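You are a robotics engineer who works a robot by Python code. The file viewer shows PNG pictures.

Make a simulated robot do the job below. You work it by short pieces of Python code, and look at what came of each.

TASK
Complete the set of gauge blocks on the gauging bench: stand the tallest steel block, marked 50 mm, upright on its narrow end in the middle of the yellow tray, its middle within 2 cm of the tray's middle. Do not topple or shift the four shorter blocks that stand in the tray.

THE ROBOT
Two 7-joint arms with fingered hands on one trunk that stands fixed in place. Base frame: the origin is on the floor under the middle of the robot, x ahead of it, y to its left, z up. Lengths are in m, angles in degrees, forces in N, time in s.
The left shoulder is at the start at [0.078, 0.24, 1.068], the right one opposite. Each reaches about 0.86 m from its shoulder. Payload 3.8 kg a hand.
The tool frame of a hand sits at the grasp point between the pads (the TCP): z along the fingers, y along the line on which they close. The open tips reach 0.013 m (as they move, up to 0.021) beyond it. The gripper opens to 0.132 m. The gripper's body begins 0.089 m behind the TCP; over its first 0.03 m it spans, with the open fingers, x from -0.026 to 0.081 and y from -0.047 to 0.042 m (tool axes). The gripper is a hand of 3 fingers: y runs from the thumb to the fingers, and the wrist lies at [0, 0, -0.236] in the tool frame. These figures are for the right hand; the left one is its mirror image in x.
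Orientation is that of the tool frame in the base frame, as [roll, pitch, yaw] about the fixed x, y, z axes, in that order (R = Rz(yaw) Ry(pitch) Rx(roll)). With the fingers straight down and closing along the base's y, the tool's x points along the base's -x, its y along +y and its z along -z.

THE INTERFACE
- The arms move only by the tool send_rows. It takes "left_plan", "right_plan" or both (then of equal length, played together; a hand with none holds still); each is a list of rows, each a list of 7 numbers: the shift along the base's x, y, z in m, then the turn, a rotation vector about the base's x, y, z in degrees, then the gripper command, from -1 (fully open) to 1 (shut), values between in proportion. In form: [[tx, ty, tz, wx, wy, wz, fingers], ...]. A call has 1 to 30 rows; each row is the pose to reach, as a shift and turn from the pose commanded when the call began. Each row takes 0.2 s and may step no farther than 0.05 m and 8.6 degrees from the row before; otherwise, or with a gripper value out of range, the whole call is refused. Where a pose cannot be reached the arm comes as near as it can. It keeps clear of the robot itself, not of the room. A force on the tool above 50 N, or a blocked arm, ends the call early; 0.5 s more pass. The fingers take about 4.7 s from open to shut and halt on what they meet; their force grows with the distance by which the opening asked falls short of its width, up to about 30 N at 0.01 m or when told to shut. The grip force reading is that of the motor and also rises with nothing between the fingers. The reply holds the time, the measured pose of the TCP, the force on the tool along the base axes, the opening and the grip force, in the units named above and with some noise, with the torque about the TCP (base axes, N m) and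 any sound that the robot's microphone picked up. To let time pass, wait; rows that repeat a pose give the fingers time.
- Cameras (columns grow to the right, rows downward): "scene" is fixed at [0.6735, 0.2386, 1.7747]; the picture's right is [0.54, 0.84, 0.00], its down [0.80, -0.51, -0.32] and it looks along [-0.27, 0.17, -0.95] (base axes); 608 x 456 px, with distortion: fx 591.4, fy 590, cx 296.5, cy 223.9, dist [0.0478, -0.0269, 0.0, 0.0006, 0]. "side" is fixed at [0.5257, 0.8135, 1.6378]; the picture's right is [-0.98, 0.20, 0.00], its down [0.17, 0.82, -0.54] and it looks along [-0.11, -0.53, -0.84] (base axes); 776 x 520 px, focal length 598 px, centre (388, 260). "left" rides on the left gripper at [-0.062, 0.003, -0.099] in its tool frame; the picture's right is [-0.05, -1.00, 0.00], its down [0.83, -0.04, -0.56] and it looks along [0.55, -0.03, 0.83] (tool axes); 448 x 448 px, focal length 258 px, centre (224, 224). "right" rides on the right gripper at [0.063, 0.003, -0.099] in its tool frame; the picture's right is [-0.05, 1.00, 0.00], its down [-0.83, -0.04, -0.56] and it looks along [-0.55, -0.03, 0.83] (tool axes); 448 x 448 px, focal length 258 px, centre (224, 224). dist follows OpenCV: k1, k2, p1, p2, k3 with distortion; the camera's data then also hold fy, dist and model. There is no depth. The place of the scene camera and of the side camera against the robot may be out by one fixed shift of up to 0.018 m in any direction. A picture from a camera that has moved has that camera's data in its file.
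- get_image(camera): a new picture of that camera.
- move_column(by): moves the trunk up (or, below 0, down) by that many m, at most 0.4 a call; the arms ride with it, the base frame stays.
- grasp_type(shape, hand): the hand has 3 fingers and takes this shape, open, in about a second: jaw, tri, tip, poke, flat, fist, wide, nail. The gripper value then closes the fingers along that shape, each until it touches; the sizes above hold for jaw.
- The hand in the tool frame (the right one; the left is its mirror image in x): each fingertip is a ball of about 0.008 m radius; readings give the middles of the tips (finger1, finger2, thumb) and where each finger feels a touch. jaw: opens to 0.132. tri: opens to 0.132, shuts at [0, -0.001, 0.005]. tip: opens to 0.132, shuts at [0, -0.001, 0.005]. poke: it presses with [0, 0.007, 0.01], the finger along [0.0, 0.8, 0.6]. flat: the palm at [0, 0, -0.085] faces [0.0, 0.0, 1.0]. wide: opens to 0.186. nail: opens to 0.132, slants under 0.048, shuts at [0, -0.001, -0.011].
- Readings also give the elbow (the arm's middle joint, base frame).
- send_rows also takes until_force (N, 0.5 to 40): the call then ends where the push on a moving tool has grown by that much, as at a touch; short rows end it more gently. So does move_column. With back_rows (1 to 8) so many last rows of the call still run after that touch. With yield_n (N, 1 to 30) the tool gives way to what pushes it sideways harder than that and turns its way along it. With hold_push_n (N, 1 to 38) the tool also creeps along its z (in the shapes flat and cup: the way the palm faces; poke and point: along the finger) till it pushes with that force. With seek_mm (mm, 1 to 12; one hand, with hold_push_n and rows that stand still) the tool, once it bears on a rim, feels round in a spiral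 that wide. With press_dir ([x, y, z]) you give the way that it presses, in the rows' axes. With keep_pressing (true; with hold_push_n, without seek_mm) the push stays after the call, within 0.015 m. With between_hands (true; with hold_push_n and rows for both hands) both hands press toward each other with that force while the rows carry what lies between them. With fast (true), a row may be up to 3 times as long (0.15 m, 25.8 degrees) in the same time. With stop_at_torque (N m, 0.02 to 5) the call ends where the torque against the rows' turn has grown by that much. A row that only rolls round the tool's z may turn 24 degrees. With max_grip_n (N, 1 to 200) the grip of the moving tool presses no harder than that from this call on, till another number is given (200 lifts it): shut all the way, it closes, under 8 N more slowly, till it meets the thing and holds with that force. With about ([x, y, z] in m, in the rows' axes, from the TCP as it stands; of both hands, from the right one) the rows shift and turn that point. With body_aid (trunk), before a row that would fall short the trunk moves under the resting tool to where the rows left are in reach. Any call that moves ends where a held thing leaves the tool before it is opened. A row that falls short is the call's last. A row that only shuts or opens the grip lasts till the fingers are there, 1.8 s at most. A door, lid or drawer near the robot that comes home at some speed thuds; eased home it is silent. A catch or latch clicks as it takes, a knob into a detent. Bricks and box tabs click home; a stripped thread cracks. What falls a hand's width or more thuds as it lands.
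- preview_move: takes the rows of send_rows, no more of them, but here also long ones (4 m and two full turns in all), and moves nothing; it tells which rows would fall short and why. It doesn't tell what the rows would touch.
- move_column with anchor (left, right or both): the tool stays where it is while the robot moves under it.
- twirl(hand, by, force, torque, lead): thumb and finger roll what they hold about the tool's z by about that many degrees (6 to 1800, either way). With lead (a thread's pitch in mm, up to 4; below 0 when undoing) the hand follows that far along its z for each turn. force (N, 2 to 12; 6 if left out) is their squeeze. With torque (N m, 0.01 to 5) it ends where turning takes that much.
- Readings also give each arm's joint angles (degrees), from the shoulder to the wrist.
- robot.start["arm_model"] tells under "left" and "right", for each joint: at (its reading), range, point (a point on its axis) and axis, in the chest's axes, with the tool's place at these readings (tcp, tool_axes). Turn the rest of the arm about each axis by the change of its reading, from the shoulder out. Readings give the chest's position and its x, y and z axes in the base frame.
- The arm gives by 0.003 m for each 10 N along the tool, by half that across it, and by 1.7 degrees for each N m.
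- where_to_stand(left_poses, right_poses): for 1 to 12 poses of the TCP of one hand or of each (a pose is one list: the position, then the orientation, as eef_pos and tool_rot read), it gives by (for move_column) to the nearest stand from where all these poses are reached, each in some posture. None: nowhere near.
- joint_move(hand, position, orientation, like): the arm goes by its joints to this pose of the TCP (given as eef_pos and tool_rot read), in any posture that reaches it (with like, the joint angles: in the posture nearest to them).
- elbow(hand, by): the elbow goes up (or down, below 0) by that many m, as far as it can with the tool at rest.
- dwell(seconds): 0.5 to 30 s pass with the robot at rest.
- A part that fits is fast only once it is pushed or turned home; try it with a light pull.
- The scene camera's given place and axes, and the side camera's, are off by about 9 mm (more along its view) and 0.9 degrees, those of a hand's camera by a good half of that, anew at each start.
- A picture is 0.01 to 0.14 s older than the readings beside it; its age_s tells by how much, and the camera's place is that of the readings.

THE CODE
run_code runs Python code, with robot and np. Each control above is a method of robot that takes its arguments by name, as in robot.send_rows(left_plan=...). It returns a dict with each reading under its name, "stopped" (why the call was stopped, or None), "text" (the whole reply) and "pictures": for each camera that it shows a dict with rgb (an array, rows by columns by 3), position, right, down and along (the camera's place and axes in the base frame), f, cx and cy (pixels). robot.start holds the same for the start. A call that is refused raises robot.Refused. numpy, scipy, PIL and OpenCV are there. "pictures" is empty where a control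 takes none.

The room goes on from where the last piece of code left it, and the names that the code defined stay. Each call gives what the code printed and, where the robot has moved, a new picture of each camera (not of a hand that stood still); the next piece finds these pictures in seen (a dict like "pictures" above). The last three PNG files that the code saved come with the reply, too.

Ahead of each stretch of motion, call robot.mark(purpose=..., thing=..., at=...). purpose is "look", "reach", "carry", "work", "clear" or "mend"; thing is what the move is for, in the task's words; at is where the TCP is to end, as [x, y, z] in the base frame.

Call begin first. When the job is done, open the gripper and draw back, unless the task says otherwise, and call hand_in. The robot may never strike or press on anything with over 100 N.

Request:
begin()

```text
The code runs in /workdir/runs/start0.
t: 0.0
left_eef_pos: [0.2773, 0.3413, 1.1879]
left_tool_rot: [180.0, 0.0, -180.0]
left_wrist_force: [-0.1, 0.1, 0.2]
left_torque: [0.0, -0.01, 0.04]
left_finger_gap: 0.1319
left_grip_force: 0.1
left_shape: jaw
left_fingertips: [[-0.0126, 0.0739, 0.0049], [0.0113, 0.0744, 0.0055], [0.0004, -0.0756, 0.0045]]
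left_joint angles: [59.2, 132.3, 10.7, 106.2, -35.6, 115.2, -51.8]
left_elbow: [0.0619, 0.4898, 1.2756]
right_eef_pos: [0.4369, 0.0477, 1.073]
right_tool_rot: [180.0, 0.0, 179.9]
right_wrist_force: [0.1, 0.1, 0.8]
right_torque: [0.02, 0.03, -0.01]
right_finger_gap: 0.1318
right_grip_force: 0.1
right_shape: jaw
right_fingertips: [[0.0118, 0.0742, 0.0046], [-0.0119, 0.0734, 0.0046], [0.0004, -0.0749, 0.0043]]
right_joint angles: [132.9, 33.2, -59.9, 84.3, 107.6, -109.6, -3.6]
right_elbow: [0.387, -0.2276, 1.2022]
trunk travel left (down, up): [-0.377, 0.105]
chest position: [0.0408, -0.0003, 1.0759]
chest axes: [[0.8945, 0.0002, -0.4471], [-0.0002, 1.0, 0.0], [0.4471, 0.0001, 0.8945]]
at 0 s; pictures: scene, right, left, side
```

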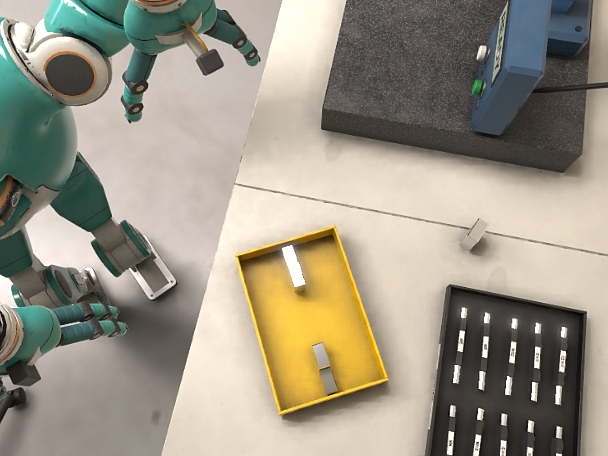

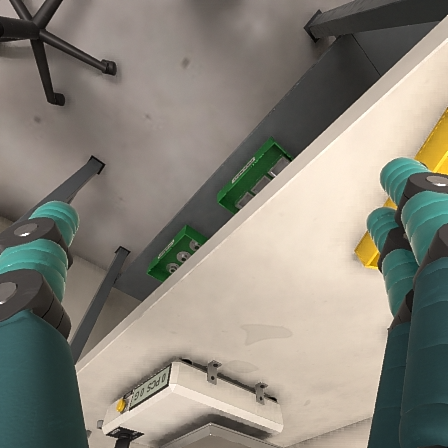

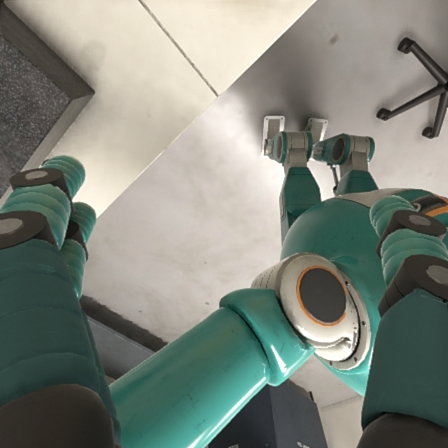

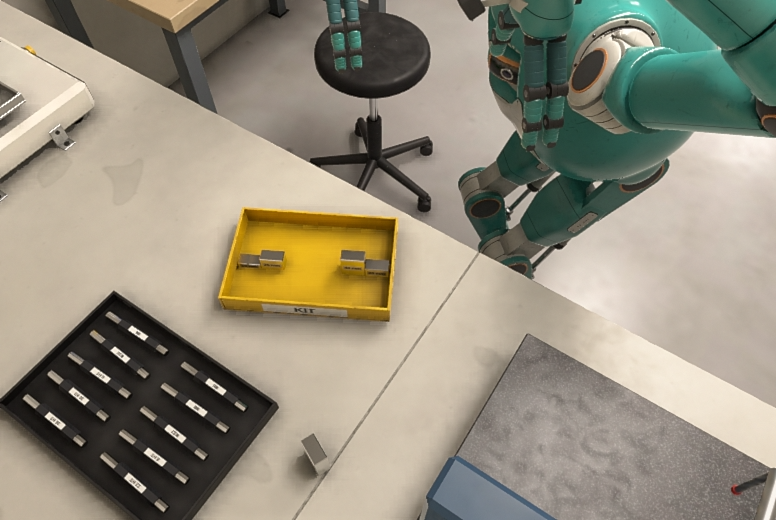

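```python
import cv2
from PIL import Image
S=robot.start
print(S.keys())
P=S['pictures']
for k,v in P.items():
    print(k,{a:(b if a!='rgb' else b.shape) for a,b in v.items()})
print(S['arm_model'])
def crop(p,x0,y0,x1,y1,s,name):
    im=Image.fromarray(np.asarray(p['rgb']).astype(np.uint8)).crop((x0,y0,x1,y1)).resize(((x1-x0)*s,(y1-y0)*s),Image.BICUBIC)
    im.save(name)
crop(P['scene'],440,200,510,270,12,'a.png')
crop(P['side'],280,420,350,490,12,'b.png')
crop(P['side'],210,195,410,330,5,'c.png')
```

```text
dict_keys(['stopped', 'text', 't', 'left_eef_pos', 'left_tool_rot', 'left_wrist_force', 'left_torque', 'left_finger_gap', 'left_grip_force', 'left_shape', 'left_fingertips', 'left_joint angles', 'left_elbow', 'right_eef_pos', 'right_tool_rot', 'right_wrist_force', 'right_torque', 'right_finger_gap', 'right_grip_force', 'right_shape', 'right_fingertips', 'right_joint angles', 'right_elbow', 'trunk travel left (down, up)', 'chest position', 'chest axes', 'pictures', 'arm_model'])
scene {'position': array([0.6735, 0.2386, 1.7747]), 'right': array([0.5381, 0.8429, 0.    ]), 'down': array([ 0.7974, -0.5091, -0.3239]), 'along': array([-0.273 ,  0.1743, -0.9461]), 'f': 591.4, 'cx': 296.5, 'cy': 223.9, 'fy': 590.0, 'dist': array([ 0.0478, -0.0269,  0.    ,  0.0006,  0.    ]), 'model': 'radial', 'age_s': 0.044, 'rgb': (456, 608, 3)}
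right {'position': array([0.373 , 0.0529, 1.1727]), 'right': array([0.0537, 0.9986, 0.0019]), 'down': array([ 0.8308, -0.0457,  0.5547]), 'along': array([ 0.554 , -0.0283, -0.832 ]), 'f': 257.8, 'cx': 224.0, 'cy': 224.0, 'age_s': 0.032, 'rgb': (448, 448, 3)}
left {'position': array([0.3396, 0.3448, 1.2882]), 'right': array([ 5.090e-02, -9.987e-01, -9.000e-04]), 'down': array([-0.8302, -0.0428,  0.5558]), 'along': array([-0.5551, -0.0276, -0.8313]), 'f': 257.8, 'cx': 224.0, 'cy': 224.0, 'age_s': 0.029, 'rgb': (448, 448, 3)}
side {'position': array([0.5257, 0.8135, 1.6378]), 'right': array([-0.9796,  0.201 ,  0.    ]), 'down': array([ 0.1686,  0.8219, -0.5441]), 'along': array([-0.1094, -0.533 , -0.839 ]), 'f': 598.2, 'cx': 388.0, 'cy': 260.0, 'age_s': 0.034, 'rgb': (520, 776, 3)}
{'left': {'at': [59.18, 132.27, 10.74, 106.21, -35.63, 115.16, -51.76], 'range': [[-66.0, 170.0], [-23.0, 147.0], [-147.0, 147.0], [2.0, 144.0], [-164.0, 164.0], [-115.0, 115.0], [-172.0, 172.0]], 'point': [[0.02, 0.1739, 0.0], [0.0375, 0.24, 0.0095], [0.0023, 0.3174, 0.0555], [-0.0692, 0.4879, 0.1883], [-0.0342, 0.4544, 0.2754], [0.056, 0.3411, 0.4167], [0.0806, 0.3411, 0.3676]], 'axis': [[0.0, -0.9553, -0.2955], [0.5123, -0.2538, 0.8204], [0.3641, -0.8011, -0.4751], [0.8596, 0.4853, -0.1596], [-0.4458, 0.56, -0.6983], [0.5533, 0.7856, 0.2768], [-0.4473, 0.0, 0.8944]], 'slides': [False, False, False, False, False, False, False], 'tcp': [0.1618, 0.3411, 0.2054], 'tool_axes': [[-0.8944, -0.0003, -0.4473], [-0.0003, 1.0, -0.0001], [0.4473, 0.0, -0.8944]]}, 'right': {'at': [132.85, 33.21, -59.93, 84.34, 107.6, -109.62, -3.64], 'range': [[-66.0, 170.0], [-23.0, 147.0], [-147.0, 147.0], [2.0, 144.0], [-164.0, 164.0], [-115.0, 115.0], [-172.0, 172.0]], 'point': [[0.02, -0.1739, 0.0], [0.035, -0.2328, 0.0327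], [0.1031, -0.2396, 0.101], [0.2572, -0.2274, 0.2681], [0.2694, -0.1427, 0.3194], [0.2501, 0.0474, 0.3859], [0.2747, 0.0475, 0.3367]], 'axis': [[0.0, -0.9553, 0.2955], [0.6801, -0.2167, -0.7004], [0.7047, -0.0705, 0.706], [-0.6899, -0.3003, 0.6586], [-0.0953, 0.9397, 0.3286], [0.8926, -0.0654, 0.446], [0.447, 0.0008, -0.8945]], 'slides': [False, False, False, False, False, False, False], 'tcp': [0.3558, 0.0476, 0.1745], 'tool_axes': [[-0.8945, 0.002, -0.447], [0.0014, 1.0, 0.0016], [0.447, 0.0008, -0.8945]]}}
at 0 s; pictures: a.png, b.png, c.png
```

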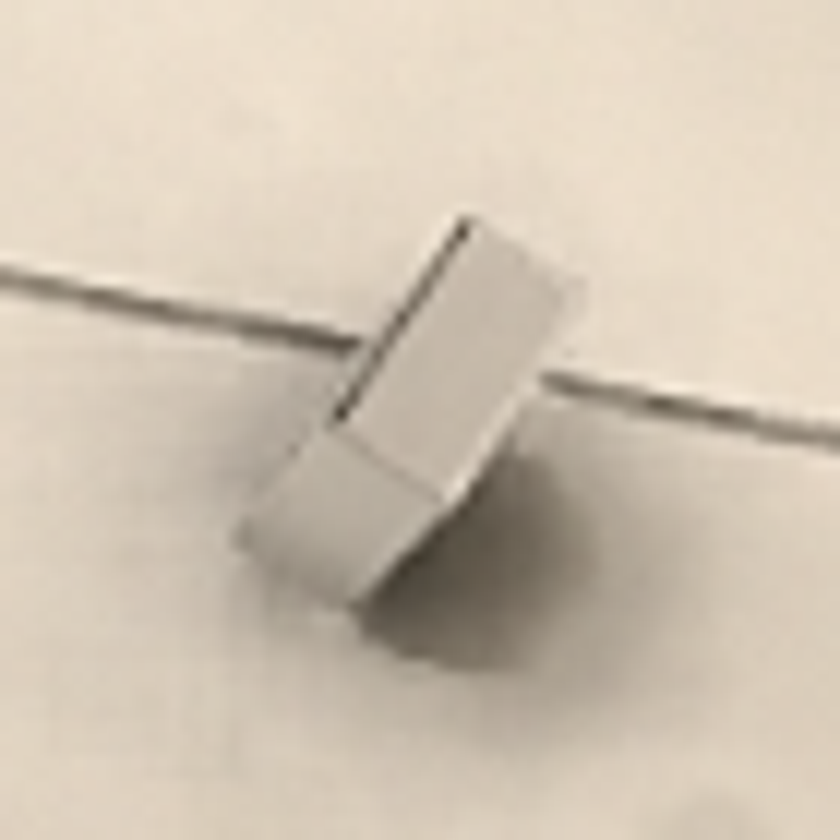

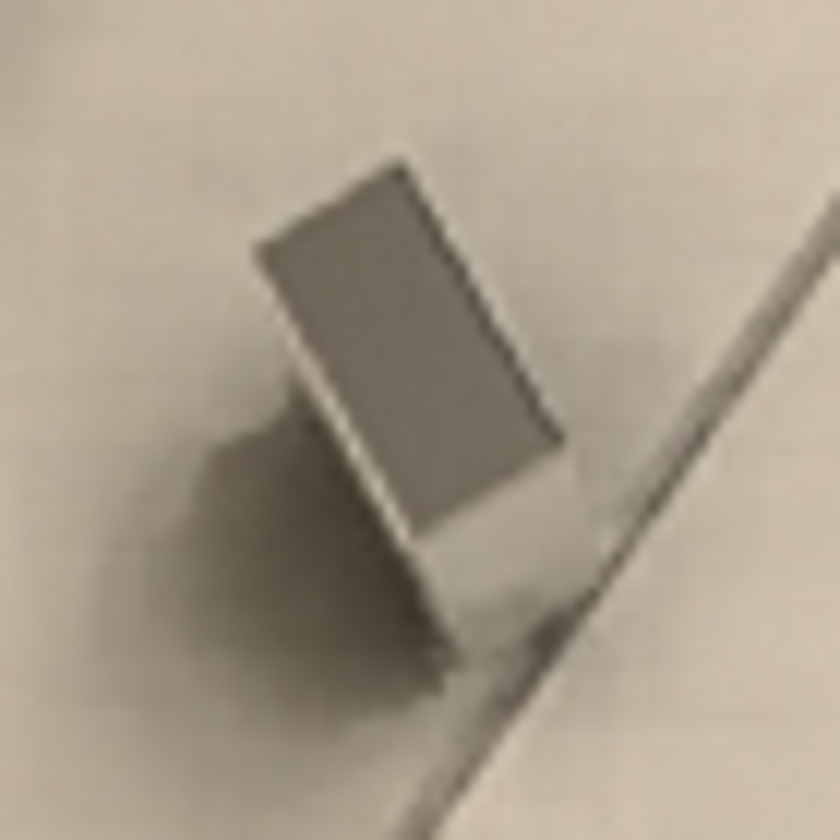

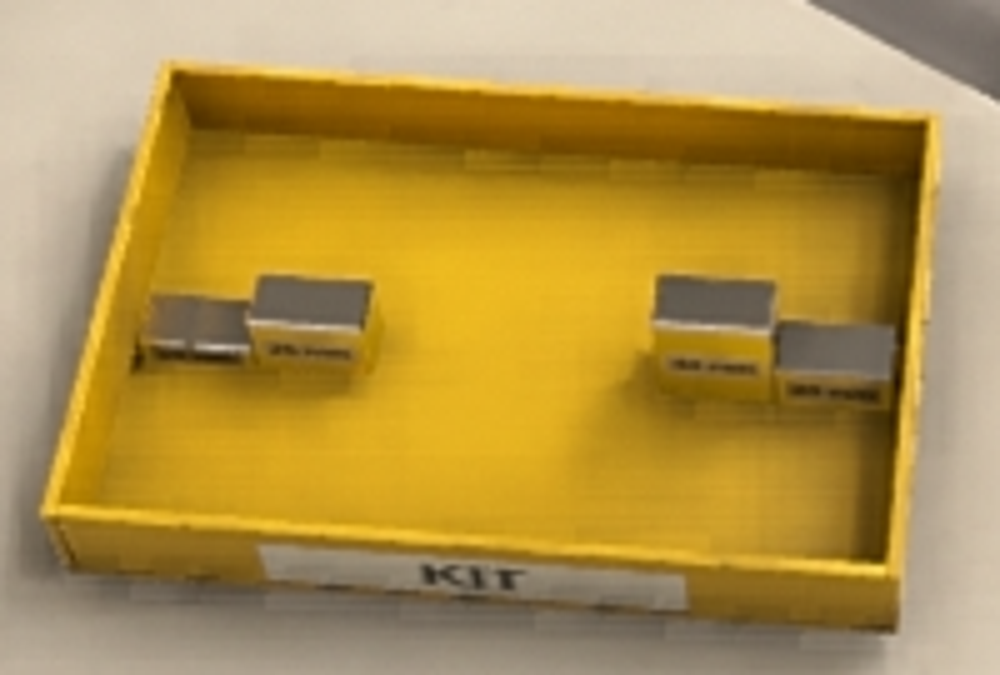

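```python
def avg(cam,n=8):
    ims=[]
    for i in range(n):
        r=robot.get_image(camera=cam); p=r['pictures'][cam]; ims.append(np.asarray(p['rgb']).astype(float))
    p=dict(p); p['rgb']=np.clip(np.mean(ims,0),0,255)
    return p
SC=avg('scene'); SD=avg('side')
def ray(p,u,v):
    K=np.array([[p['f'],0,p['cx']],[0,p.get('fy',p['f']),p['cy']],[0,0,1]])
    d=np.array(p.get('dist',np.zeros(5)),float)
    x,y=cv2.undistortPoints(np.array([[[u,v]]],float),K,d)[0,0]
    r=x*np.array(p['right'])+y*np.array(p['down'])+np.array(p['along'])
    return np.array(p['position']),r/np.linalg.norm(r)
def tri(*obs):
    A=np.zeros((3,3));b=np.zeros(3);R=[]
    for p,u,v in obs:
        o,d=ray(p,u,v);M=np.eye(3)-np.outer(d,d);A+=M;b+=M@o;R.append((o,M))
    X=np.linalg.solve(A,b)
    return X,[np.linalg.norm(M@(X-o)) for o,M in R]
def onz(p,u,v,z):
    o,d=ray(p,u,v);return o+d*(z-o[2])/d[2]
def proj(p,X):
    q=np.array(X)-np.array(p['position']);x=q@p['right']/(q@p['along']);y=q@p['down']/(q@p['along'])
    k1,k2,p1,p2,k3=p.get('dist',np.zeros(5));r2=x*x+y*y;k=1+k1*r2+k2*r2*r2+k3*r2**3
    xd=x*k+2*p1*x*y+p2*(r2+2*x*x);yd=y*k+p1*(r2+2*y*y)+2*p2*x*y
    return np.array([p['f']*xd+p['cx'],p.get('fy',p['f'])*yd+p['cy']])
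crop(SC,220,215,400,425,5,'a.png')
crop(SC,440,200,510,270,12,'b.png')
crop(SD,210,195,410,330,5,'c.png')
sc=lambda x,y:(SC,440+x/12-.5,200+y/12-.5)
sd=lambda x,y:(SD,280+x/12-.5,420+y/12-.5)
for a,b in [((467,213),(566,441)),((580,283),(414,541)),((447,502),(254,250)),((333,425),(402,157))]:
    print(tri(sc(*a),sd(*b)))
print(robot.get_image(camera='side')['text'])
```

```text
(array([0.56383098, 0.62210496, 0.94644773]), [np.float64(0.006815412937626015), np.float64(0.006815412937625764)])
(array([0.57881739, 0.62818465, 0.94603789]), [np.float64(0.006424374560513919), np.float64(0.006424374560513941)])
(array([0.59129523, 0.597596  , 0.94411838]), [np.float64(0.007383277068428998), np.float64(0.007383277068429118)])
(array([0.57609086, 0.59181342, 0.94494678]), [np.float64(0.007409255690272407), np.float64(0.007409255690272407)])
taken
at 0 s; pictures: a.png, b.png, c.png
```

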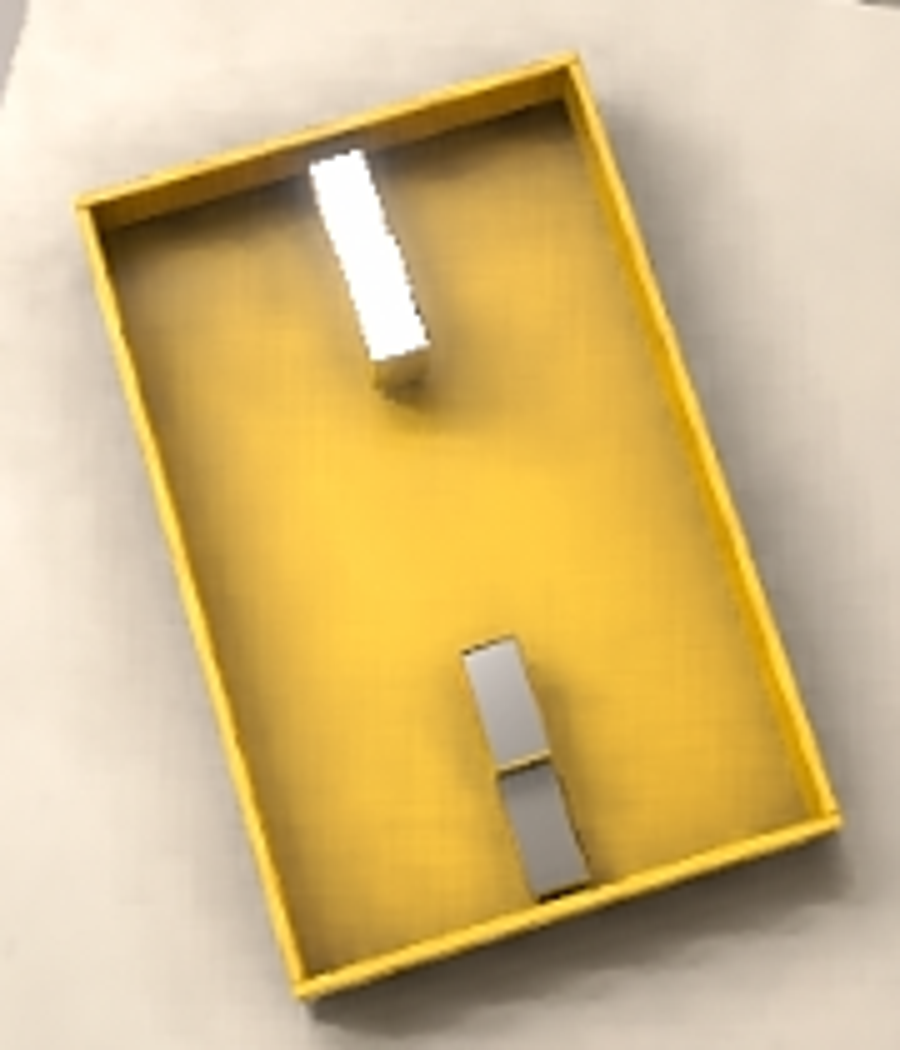

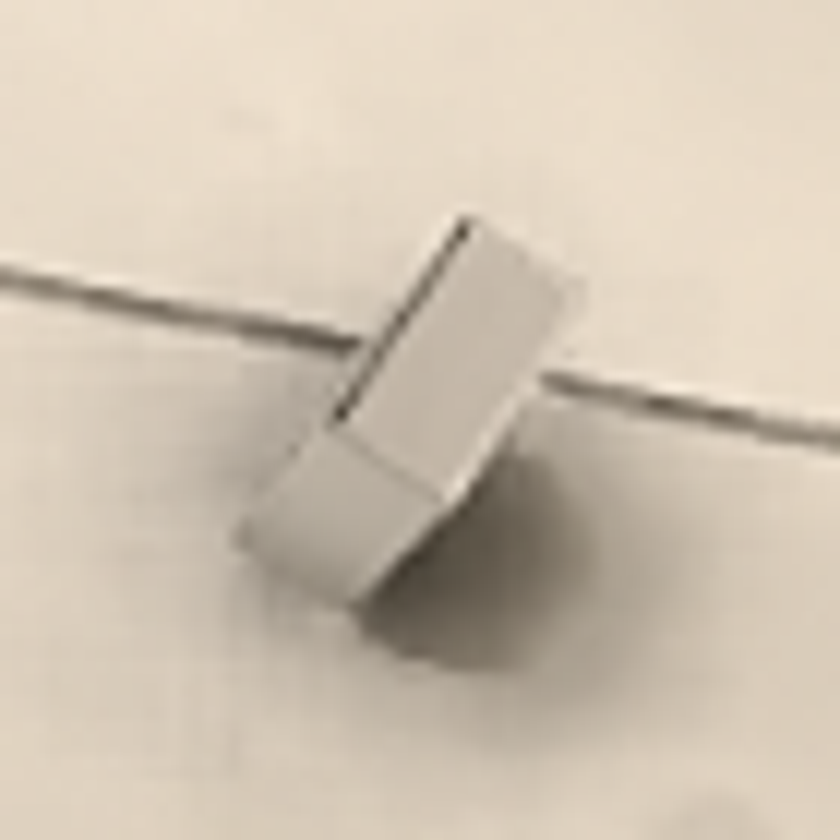

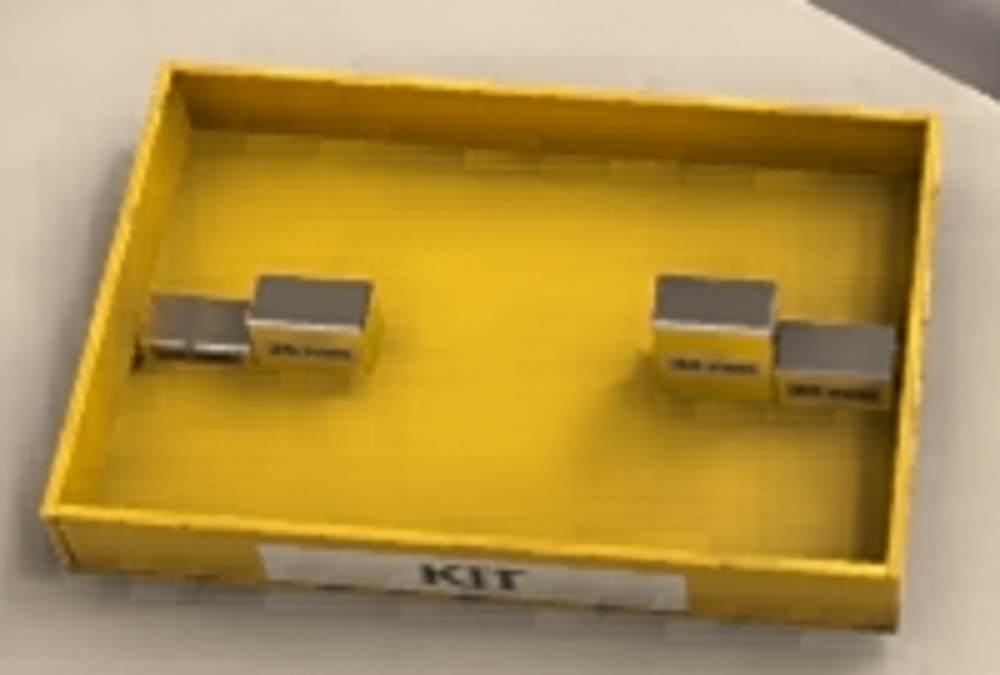

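```python
np.set_printoptions(precision=4,suppress=True)
sc2=lambda x,y:(SC,220+x/5-.5,215+y/5-.5)
sd2=lambda x,y:(SD,210+x/5-.5,195+y/5-.5)
T=[]
for a,b in [((78,203),(938,115)),((577,53),(900,575)),((843,825),(42,512)),((298,998),(165,62))]:
    X,e=tri(sc2(*a),sd2(*b));T.append(X);print(X,e[0])
T=np.array(T);print(T.mean(0),[np.linalg.norm(T[i]-T[(i+1)%4]) for i in range(4)])
print('floor',tri(sc2(105,232),sd2(920,176)))
print('blocks')
for a,b in [((372,360),(657,277)),((428,345),(653,322)),((463,652),(375,281)),((515,636),(364,327)),((498,770),(257,277)),((550,755),(248,320))]:
    print(tri(sc2(*a),sd2(*b)))
# block height from single views
for cam,top,bot in [(sc,(447,502),(350,607)),(sc,(333,425),(235,540)),(sd,(414,541),(462,660)),(sd,(566,441),(604,560))]:
    Xt=onz(*cam(*top),0.945)
    hs=np.arange(0.02,0.08,0.0005)
    e=[np.linalg.norm(proj(cam(0,0)[0],Xt-[0,0,h])-cam(*bot)[1:]) for h in hs]
    print(Xt,hs[np.argmin(e)],min(e))
crop(SC,90,0,290,140,5,'a.png')
crop(SC,0,280,150,400,6,'b.png')
crop(SD,300,0,620,170,4,'c.png')
```

```text
[0.4118 0.2905 0.9226] 0.00787260712174103
[0.4542 0.4419 0.9266] 0.007376318727505559
[0.6806 0.3765 0.928 ] 0.009013145253115713
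[0.6376 0.2254 0.925 ] 0.00947719856549715
[0.546  0.3336 0.9256] [np.float64(0.15722748473598067), np.float64(0.2356628406552555), np.float64(0.15706939933214084), np.float64(0.2350375382236065)]
floor (array([0.4175, 0.2943, 0.8987]), [np.float64(0.0074765259669079265), np.float64(0.007476525966908029)])
blocks
(array([0.5027, 0.3376, 0.9329]), [np.float64(0.006982790303551342), np.float64(0.0069827903035514505)])
(array([0.5071, 0.3534, 0.9341]), [np.float64(0.007824926003838446), np.float64(0.0078249260038384)])
(array([0.584 , 0.3147, 0.9209]), [np.float64(0.008969592655243969), np.float64(0.008969592655244048)])
(array([0.5885, 0.3297, 0.9208]), [np.float64(0.008659093506541834), np.float64(0.008659093506541718)])
(array([0.617 , 0.3052, 0.9195]), [np.float64(0.008566595969454718), np.float64(0.008566595969454732)])
(array([0.6212, 0.3197, 0.9197]), [np.float64(0.008887225337393286), np.float64(0.0088872253373932)])
[0.5986 0.5989 0.945 ] 0.044000000000000025 0.34314705078232716
[0.5833 0.5934 0.945 ] 0.04750000000000003 0.30912646428059126
[0.5726 0.6264 0.945 ] 0.04600000000000003 0.02985671897369165
[0.5573 0.6201 0.945 ] 0.044500000000000026 0.061328263717964654
at 0 s; pictures: a.png, b.png, c.png
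```

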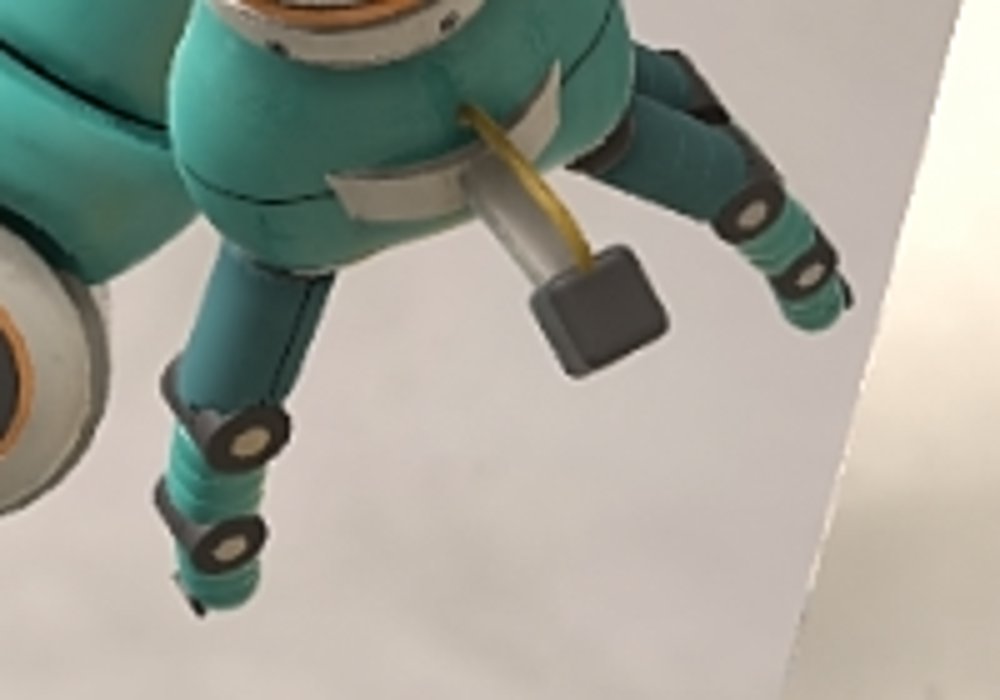

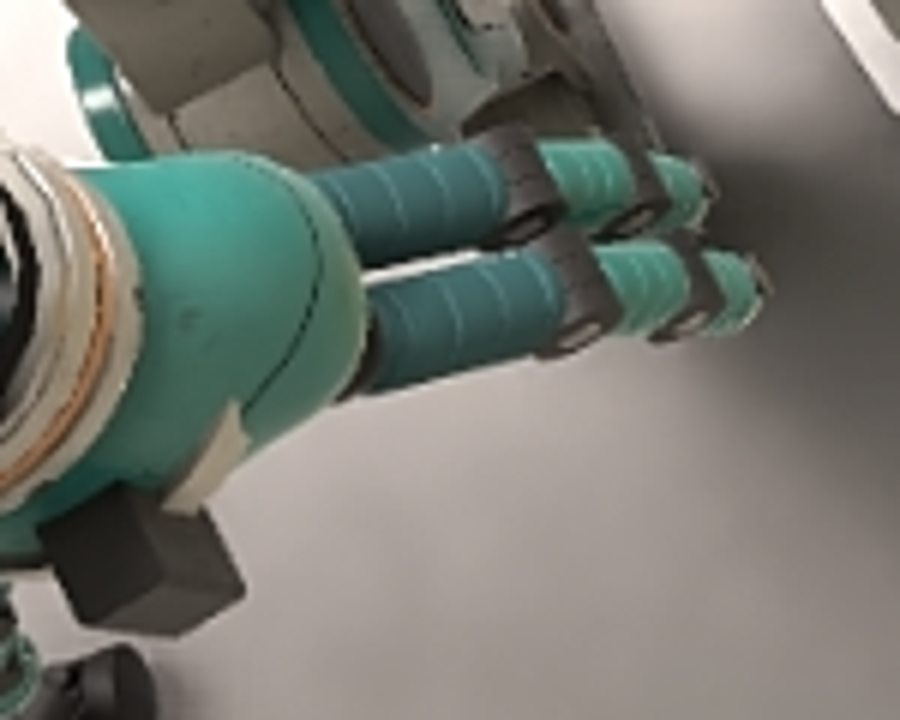

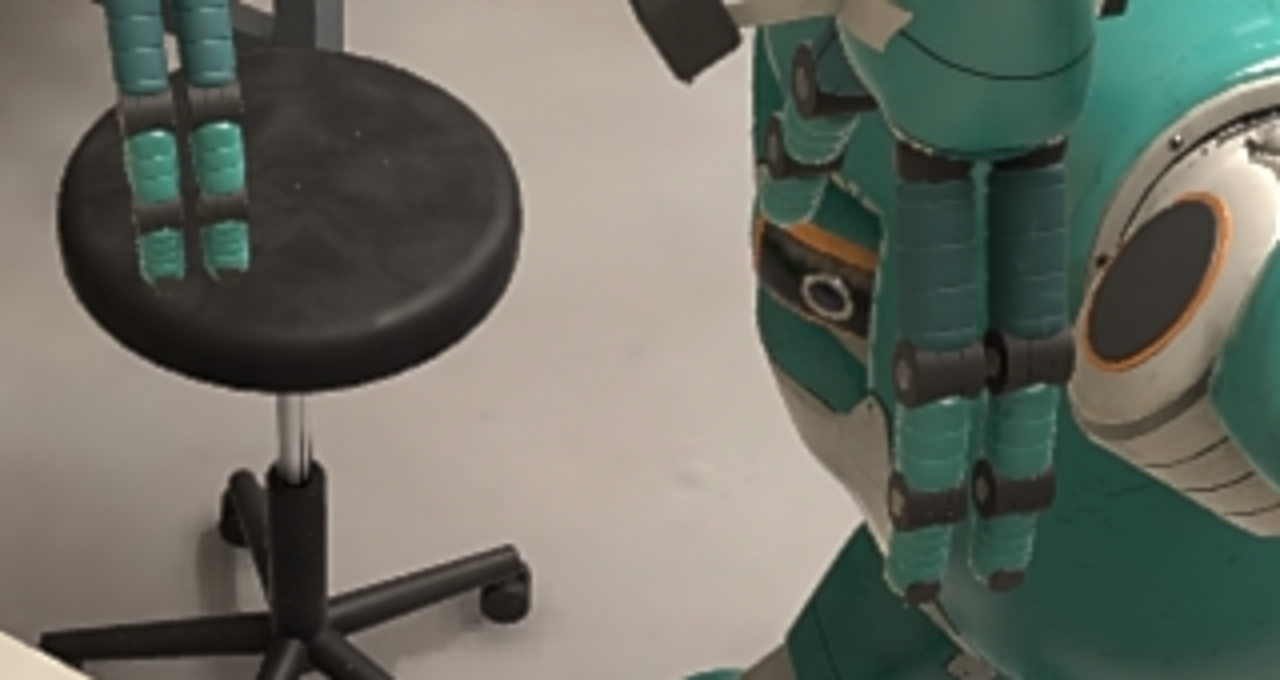

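```python
from scipy.spatial.transform import Rotation as Rot
from scipy.optimize import least_squares
def pose(r,h='left'):
    return np.array(r[h+'_eef_pos']),Rot.from_euler('xyz',r[h+'_tool_rot'],degrees=True).as_matrix()
def tips(r,h):
    p,R=pose(r,h);return p+np.array(r[h+'_fingertips'])@R.T
LT=tips(S,'left');RT=tips(S,'right')
known=[('scene',LT[2],(90+221/5-.5,572/5-.5)),('scene',LT[0],(90+812/5-.5,297/5-.5)),
('scene',RT[0],(675/6-.5,280+192/6-.5)),('scene',RT[1],(725/6-.5,280+292/6-.5)),
('side',RT[1],(300+161/4-.5,262/4-.5)),('side',RT[0],(300+226/4-.5,254/4-.5)),
('side',LT[0],(300+917/4-.5,570/4-.5)),('side',LT[1],(300+1000/4-.5,557/4-.5)),('side',LT[2],(300+789/4-.5,200/4-.5))]
C0={'scene':SC,'side':SD}
for c,X,uv in known: print(c,proj(C0[c],X)-uv)
pairs=[(sc(*a)[1:],sd(*b)[1:]) for a,b in [((467,213),(566,441)),((580,283),(414,541)),((447,502),(254,250)),((333,425),(402,157))]]
pairs+=[(sc2(*a)[1:],sd2(*b)[1:]) for a,b in [((78,203),(938,115)),((577,53),(900,575)),((843,825),(42,512)),((298,998),(165,62)),((372,360),(657,277)),((428,345),(653,322)),((463,652),(375,281)),((515,636),(364,327)),((498,770),(257,277)),((550,755),(248,320))]]
def adj(p,x):
    q=dict(p);R=Rot.from_rotvec(x[3:6]).as_matrix()
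    q['position']=np.array(p['position'])+x[:3]
    for k in('right','down','along'):q[k]=R@p[k]
    return q
X0=np.array([tri((SC,*a),(SD,*b))[0] for a,b in pairs])
def res(x):
    C={'scene':adj(SC,x[:6]),'side':adj(SD,x[6:12])}
    X=x[15:].reshape(-1,3);r=[]
    for c,Y,uv in known:r+=list((proj(C[c],Y)-uv)/1.0)
    for Y,(a,b) in zip(X,pairs):r+=list((proj(C['scene'],Y)-a)/.5)+list((proj(C['side'],Y)-b)/.5)
    r+=list((x[:3]-x[12:15])/.007)+list((x[6:9]-x[12:15])/.007)+list(x[3:6]/.012)+list(x[9:12]/.012)+list(x[12:15]/.008)
    return np.array(r)
o=least_squares(res,np.r_[np.zeros(15),X0.ravel()])
print(o.x[:15],o.cost);X=o.x[15:].reshape(-1,3);print(X);print(o.fun[:18])
SCa=adj(SC,o.x[:6]);SDa=adj(SD,o.x[6:12])
print('block',X[:4].mean(0),'tray',X[4:8].mean(0))
d=(X[0]+X[1]-X[2]-X[3])/2;print('block long',np.linalg.norm(d),np.degrees(np.arctan2(d[1],d[0])))
d=(X[1]+X[2]-X[0]-X[3])/2;print('block short',np.linalg.norm(d),np.degrees(np.arctan2(d[1],d[0])))
d=(X[6]+X[7]-X[4]-X[5])/2;print('tray long',np.linalg.norm(d),np.degrees(np.arctan2(d[1],d[0])))
crop(SC,300,0,608,300,3,'a.png')
crop(SD,380,300,776,520,3,'b.png')
```

```text
scene [ -5.6202 -12.1661]
scene [-4.5255 -8.9323]
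scene [ -8.0832 -12.8664]
scene [ -8.1158 -12.6764]
side [3.5026 4.5731]
side [3.6808 4.744 ]
side [4.9525 2.4836]
side [6.1295 3.0992]
side [5.3636 1.3074]
[-0.007   0.0016 -0.0036 -0.0077  0.0148 -0.0122 -0.0001  0.0032  0.0072
  0.011   0.0053 -0.0004 -0.0025  0.0018  0.0013] 8.759848827905767
[[0.5543 0.6256 0.9295]
 [0.5698 0.6318 0.9287]
 [0.5822 0.6004 0.9273]
 [0.5666 0.5946 0.9285]
 [0.3979 0.2904 0.9127]
 [0.4415 0.443  0.9143]
 [0.6714 0.3753 0.9122]
 [0.6265 0.2227 0.9107]
 [0.4904 0.3372 0.9213]
 [0.4949 0.3531 0.9222]
 [0.5726 0.3134 0.9072]
 [0.5773 0.3285 0.907 ]
 [0.6061 0.3035 0.9052]
 [0.6104 0.3182 0.9051]]
[-0.2127 -0.3919  0.3209  0.3995 -0.1084 -0.1049  0.111   0.1388  0.1349
  0.4416  0.2365  0.7043 -0.8549 -0.2604  0.0511  0.4773  0.7217 -1.2475]
block [0.5682 0.6131 0.9285] tray [0.5343 0.3328 0.9125]
block long 0.03354230841989418 111.53734540761695
block short 0.016695141280271178 21.171735026204615
tray long 0.2390784709265899 -16.453463738958902
at 0 s; pictures: a.png, b.png
```

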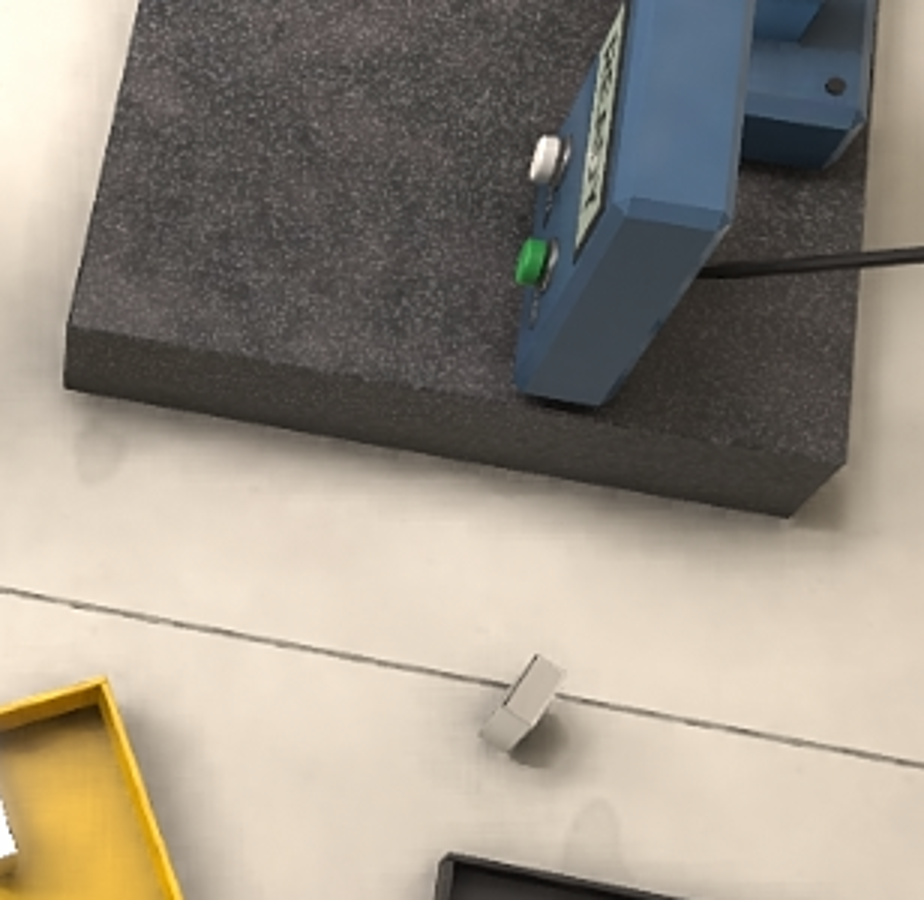

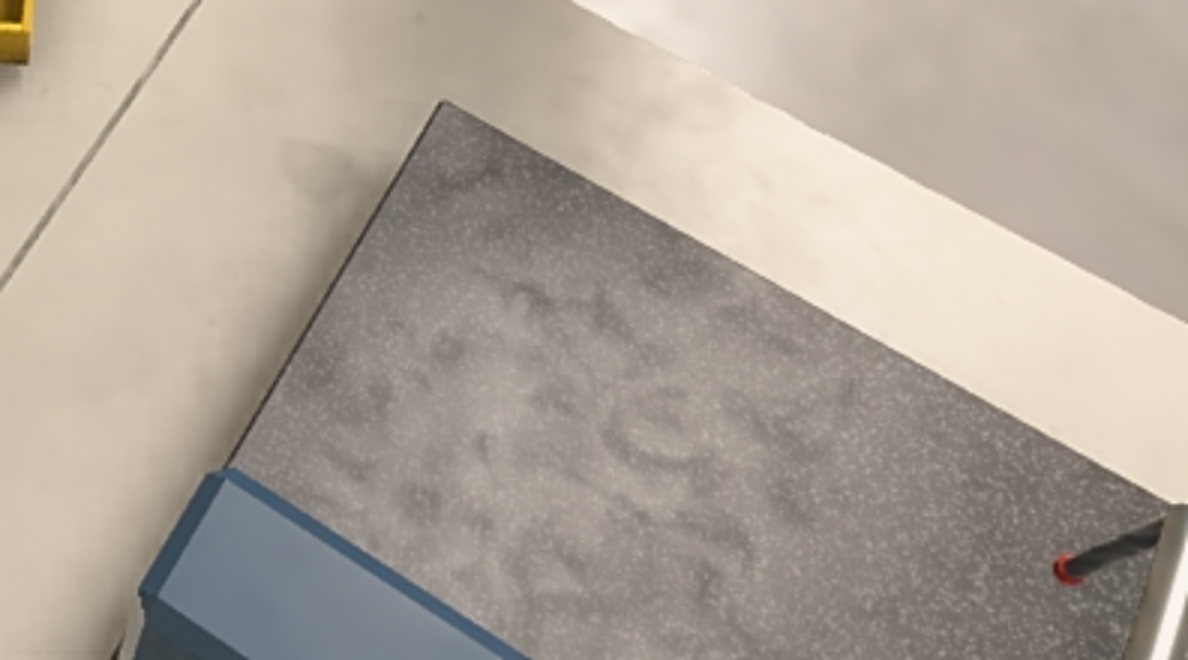

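```python
a3=lambda x,y:(SCa,300+x/3-.5,y/3-.5)
b3=lambda x,y:(SDa,380+x/3-.5,300+y/3-.5)
print('gauge',tri(a3(628,203),b3(225,472)),tri(a3(725,216),b3(145,595)))
print('plate',tri(a3(70,322),b3(443,101)))
for z in (0.95,1.05,1.15):print('probe',onz(*b3(1068,570),z),onz(*b3(1180,510),z))
def Rdown(ang): # tool y along azimuth ang
    return Rot.from_euler('z',ang-90,degrees=True).as_matrix()@np.diag([-1,1,-1.])
def eul(R):return list(Rot.from_matrix(R).as_euler('xyz',degrees=True))
print(robot.where_to_stand(left_poses=[[0.568,0.613,0.915]+eul(Rdown(21.3)),[0.568,0.613,1.0]+eul(Rdown(21.3)),[0.534,0.333,0.918]+eul(Rdown(73.5)),[0.534,0.333,1.05]+eul(Rdown(73.5))])['text'])
p0,R0=pose(S)
rows=[list(np.array(p)-p0)+[0,0,a-90,0] for p,a in [([0.568,0.613,1.0],21.3),([0.568,0.613,0.915],21.3),([0.568,0.613,1.0],21.3),([0.534,0.333,1.0],73.5),([0.534,0.333,0.918],73.5),([0.534,0.333,1.05],73.5)]]
r=robot.preview_move(left_plan=rows);print(r)
```

```text
gauge (array([0.4401, 0.6989, 1.1184]), [np.float64(0.001369921507992479), np.float64(0.0013699215079925242)]) (array([0.4695, 0.7268, 1.1201]), [np.float64(0.00010130051907763382), np.float64(0.00010130051907762581)])
plate (array([0.2794, 0.53  , 0.9523]), [np.float64(0.0008612840908423772), np.float64(0.000861284090842243)])
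probe [0.114  0.7575 0.95  ] [0.0615 0.7462 0.95  ]
probe [0.1732 0.766  1.05  ] [0.1283 0.7564 1.05  ]
probe [0.2325 0.7745 1.15  ] [0.1951 0.7665 1.15  ]
by: None
{'stopped': None, 'text': 'left hand would fall short: row 1, 2, 3, 4 (row 1: joint 7 at its end (1 is at the shoulder); short by 0.056 m and 9.0 degrees; another posture of the arm reaches the last pose; with body_aid the robot looks for a place from which the rows are in reach)\nleft fingertips at the last pose, as now bent (base frame): [[0.566, 0.4, 1.045], [0.543, 0.407, 1.045], [0.512, 0.261, 1.046]]', 'left hand would fall short': 'row 1, 2, 3, 4 (row 1: joint 7 at its end (1 is at the shoulder); short by 0.056 m and 9.0 degrees; another posture of the arm reaches the last pose; with body_aid the robot looks for a place from which the rows are in reach)', 'left fingertips at the last pose, as now bent (base frame)': [[0.566, 0.4, 1.045], [0.543, 0.407, 1.045], [0.512, 0.261, 1.046]], 'pictures': {}}
at 0 s; pictures: scene, side
```

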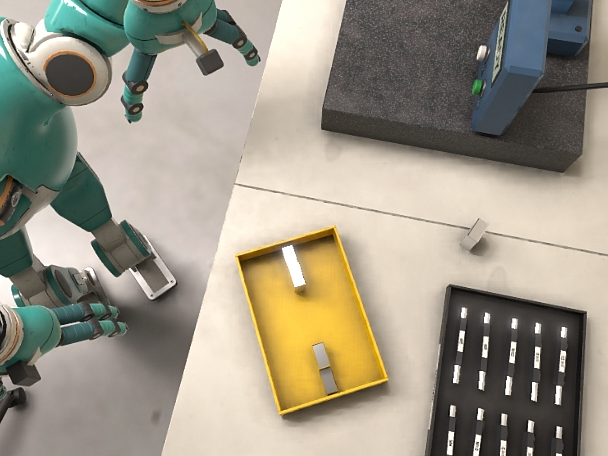

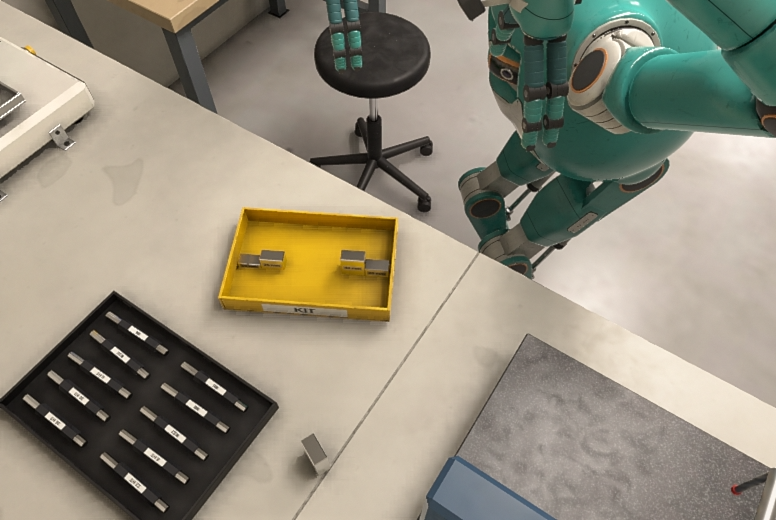

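```python
AM=S['arm_model']['left']
cp=np.array(S['chest position']);cR=np.array(S['chest axes']).T
def fk(q,cp=cp,cR=cR,AM=AM):
    R=np.eye(3);t=np.zeros(3);pts=[]
    for i in range(7):
        a=np.array(AM['axis'][i]);a=a/np.linalg.norm(a);p=np.array(AM['point'][i])
        pts.append(R@p+t)
        Ri=Rot.from_rotvec(a*np.radians(q[i]-AM['at'][i])).as_matrix()
        t=t+R@(p-Ri@p);R=R@Ri
    return cp+cR@(R@AM['tcp']+t),cR@R@np.array(AM['tool_axes']).T,cp+np.array(pts)@cR.T
print(fk(AM['at']))
B=np.array([0.568,0.613,0.915])
for ang in (21.3,201.3,111.3):
  for z in (0.915,0.96):
    print(ang,z,robot.where_to_stand(left_poses=[[0.568,0.613,z]+eul(Rdown(ang))])['text'], robot.where_to_stand(right_poses=[[0.568,0.613,z]+eul(Rdown(ang))])['text'])
def Rt(ang,lean,axang=21.3):
    ax=np.array([np.cos(np.radians(axang)),np.sin(np.radians(axang)),0])
    return Rot.from_rotvec(ax*np.radians(lean)).as_matrix()@Rdown(ang)
for ang in (21.3,201.3):
  for lean in (10,20,30,40,50):
    R=Rt(ang,lean)
    print(ang,lean,R[:,2],robot.where_to_stand(left_poses=[[0.568,0.613,z]+eul(R) for z in (0.915,0.97)])['text'])
```

```text
(array([0.2773, 0.3409, 1.1873]), array([[-1.    , -0.0005,  0.0002],
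       [-0.0005,  1.    ,  0.    ],
       [-0.0002,  0.    , -1.    ]]), array([[0.0587, 0.1736, 1.067 ],
       [0.0785, 0.2397, 1.0676],
       [0.0676, 0.3171, 1.1245],
       [0.063 , 0.4876, 1.2753],
       [0.1332, 0.4541, 1.3375],
       [0.2771, 0.3409, 1.4236],
       [0.2772, 0.3409, 1.3687]]))
21.3 0.915 by: None by: None
21.3 0.96 by: None by: None
201.3 0.915 by: None by: None
201.3 0.96 by: None by: None
111.3 0.915 by: None by: None
111.3 0.96 by: None by: None
21.3 10 [-0.0631  0.1618 -0.9848] by: None
21.3 20 [-0.1242  0.3187 -0.9397] by: None
21.3 30 [-0.1816  0.4658 -0.866 ] by: None
21.3 40 [-0.2335  0.5989 -0.766 ] by: None
21.3 50 [-0.2783  0.7137 -0.6428] by: None
201.3 10 [-0.0631  0.1618 -0.9848] by: None
201.3 20 [-0.1242  0.3187 -0.9397] by: None
201.3 30 [-0.1816  0.4658 -0.866 ] by: None
201.3 40 [-0.2335  0.5989 -0.766 ] by: None
201.3 50 [-0.2783  0.7137 -0.6428] by: None
at 0 s; pictures: scene, side
```

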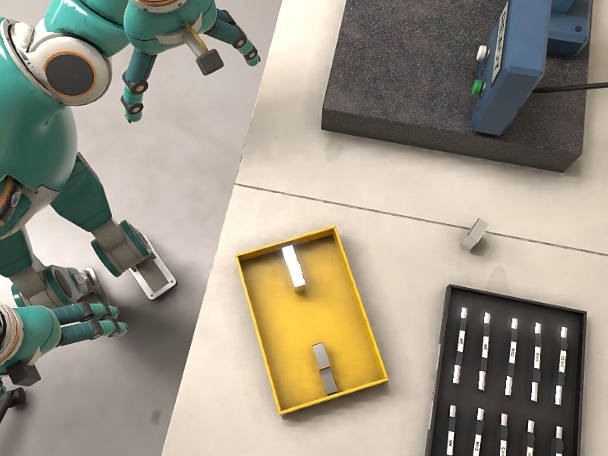

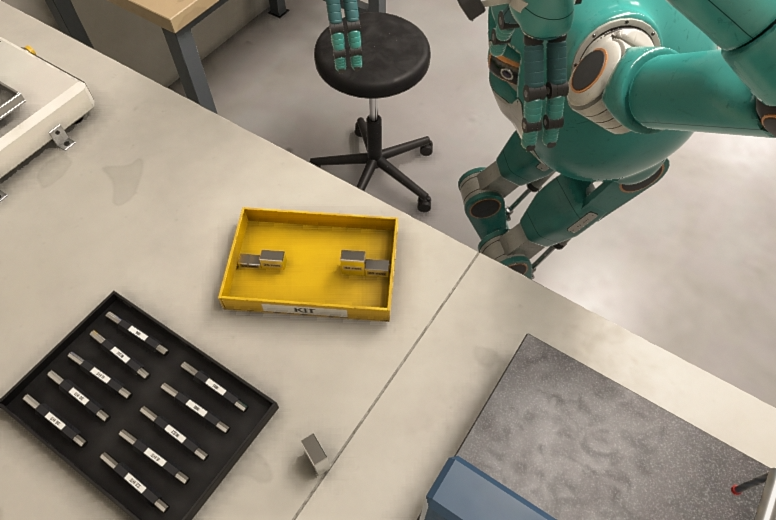

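```python
for q4 in (2,10,20,30,40,60):
    q=list(AM['at']);q[3]=q4;_,_,pts=fk(q);print(q4,np.linalg.norm(pts[5]-pts[1]))
sh=np.array([0.0785,0.2397,1.0676])
for axang,ang,leans in ((21.3,21.3,(0,20,30,40,50,60,70)),(111.3,111.3,(-10,-15,-20,-25,-30,-40)),(111.3,21.3,(-10,-15,-20,-25,-30)),(111.3,201.3,(-10,-15,-20,-25,-30))):
  for lean in leans:
    R=Rt(ang,lean,axang)
    w=B-0.236*R[:,2]
    print(axang,ang,lean,R[:,2],round(np.linalg.norm(w-sh),3),robot.where_to_stand(left_poses=[list(B)+eul(R)])['text'],robot.where_to_stand(left_poses=[[0.568,0.613,z]+eul(R) for z in (0.915,0.97)])['text'])
```

```text
2 0.6208429729178834
10 0.6227091732376325
20 0.6207827667053808
30 0.6141393547579508
40 0.6028297000291412
60 0.5665927042526372
21.3 21.3 0 [ 0.  0. -1.] 0.621 by: None by: None
21.3 21.3 20 [-0.1242  0.3187 -0.9397] 0.602 by: None by: None
21.3 21.3 30 [-0.1816  0.4658 -0.866 ] 0.596 by: None by: None
21.3 21.3 40 [-0.2335  0.5989 -0.766 ] 0.593 by: -0.1 by: None
21.3 21.3 50 [-0.2783  0.7137 -0.6428] 0.592 by: -0.1 by: None
21.3 21.3 60 [-0.3146  0.8069 -0.5   ] 0.594 by: -0.1 by: -0.1
21.3 21.3 70 [-0.3413  0.8755 -0.342 ] 0.598 by: -0.2 by: -0.1
111.3 111.3 -10 [ 0.1618  0.0631 -0.9848] 0.582 by: 0.0 by: None
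111.3 111.3 -15 [ 0.2411  0.094  -0.9659] 0.562 by: 0.0 by: 0.0
111.3 111.3 -20 [ 0.3187  0.1242 -0.9397] 0.543 by: 0.0 by: 0.0
111.3 111.3 -25 [ 0.3937  0.1535 -0.9063] 0.524 by: 0.0 by: 0.0
111.3 111.3 -30 [ 0.4658  0.1816 -0.866 ] 0.506 by: 0.0 by: 0.0
111.3 111.3 -40 [ 0.5989  0.2335 -0.766 ] 0.473 by: 0.0 by: 0.0
111.3 21.3 -10 [ 0.1618  0.0631 -0.9848] 0.582 by: 0.0 by: None
111.3 21.3 -15 [ 0.2411  0.094  -0.9659] 0.562 by: 0.0 by: 0.0
111.3 21.3 -20 [ 0.3187  0.1242 -0.9397] 0.543 by: 0.0 by: 0.0
111.3 21.3 -25 [ 0.3937  0.1535 -0.9063] 0.524 by: 0.0 by: 0.0
111.3 21.3 -30 [ 0.4658  0.1816 -0.866 ] 0.506 by: 0.0 by: 0.0
111.3 201.3 -10 [ 0.1618  0.0631 -0.9848] 0.582 by: 0.0 by: None
111.3 201.3 -15 [ 0.2411  0.094  -0.9659] 0.562 by: 0.0 by: 0.0
111.3 201.3 -20 [ 0.3187  0.1242 -0.9397] 0.543 by: 0.0 by: 0.0
111.3 201.3 -25 [ 0.3937  0.1535 -0.9063] 0.524 by: 0.0 by: 0.0
111.3 201.3 -30 [ 0.4658  0.1816 -0.866 ] 0.506 by: 0.0 by: 0.0
at 0 s; pictures: scene, side
```

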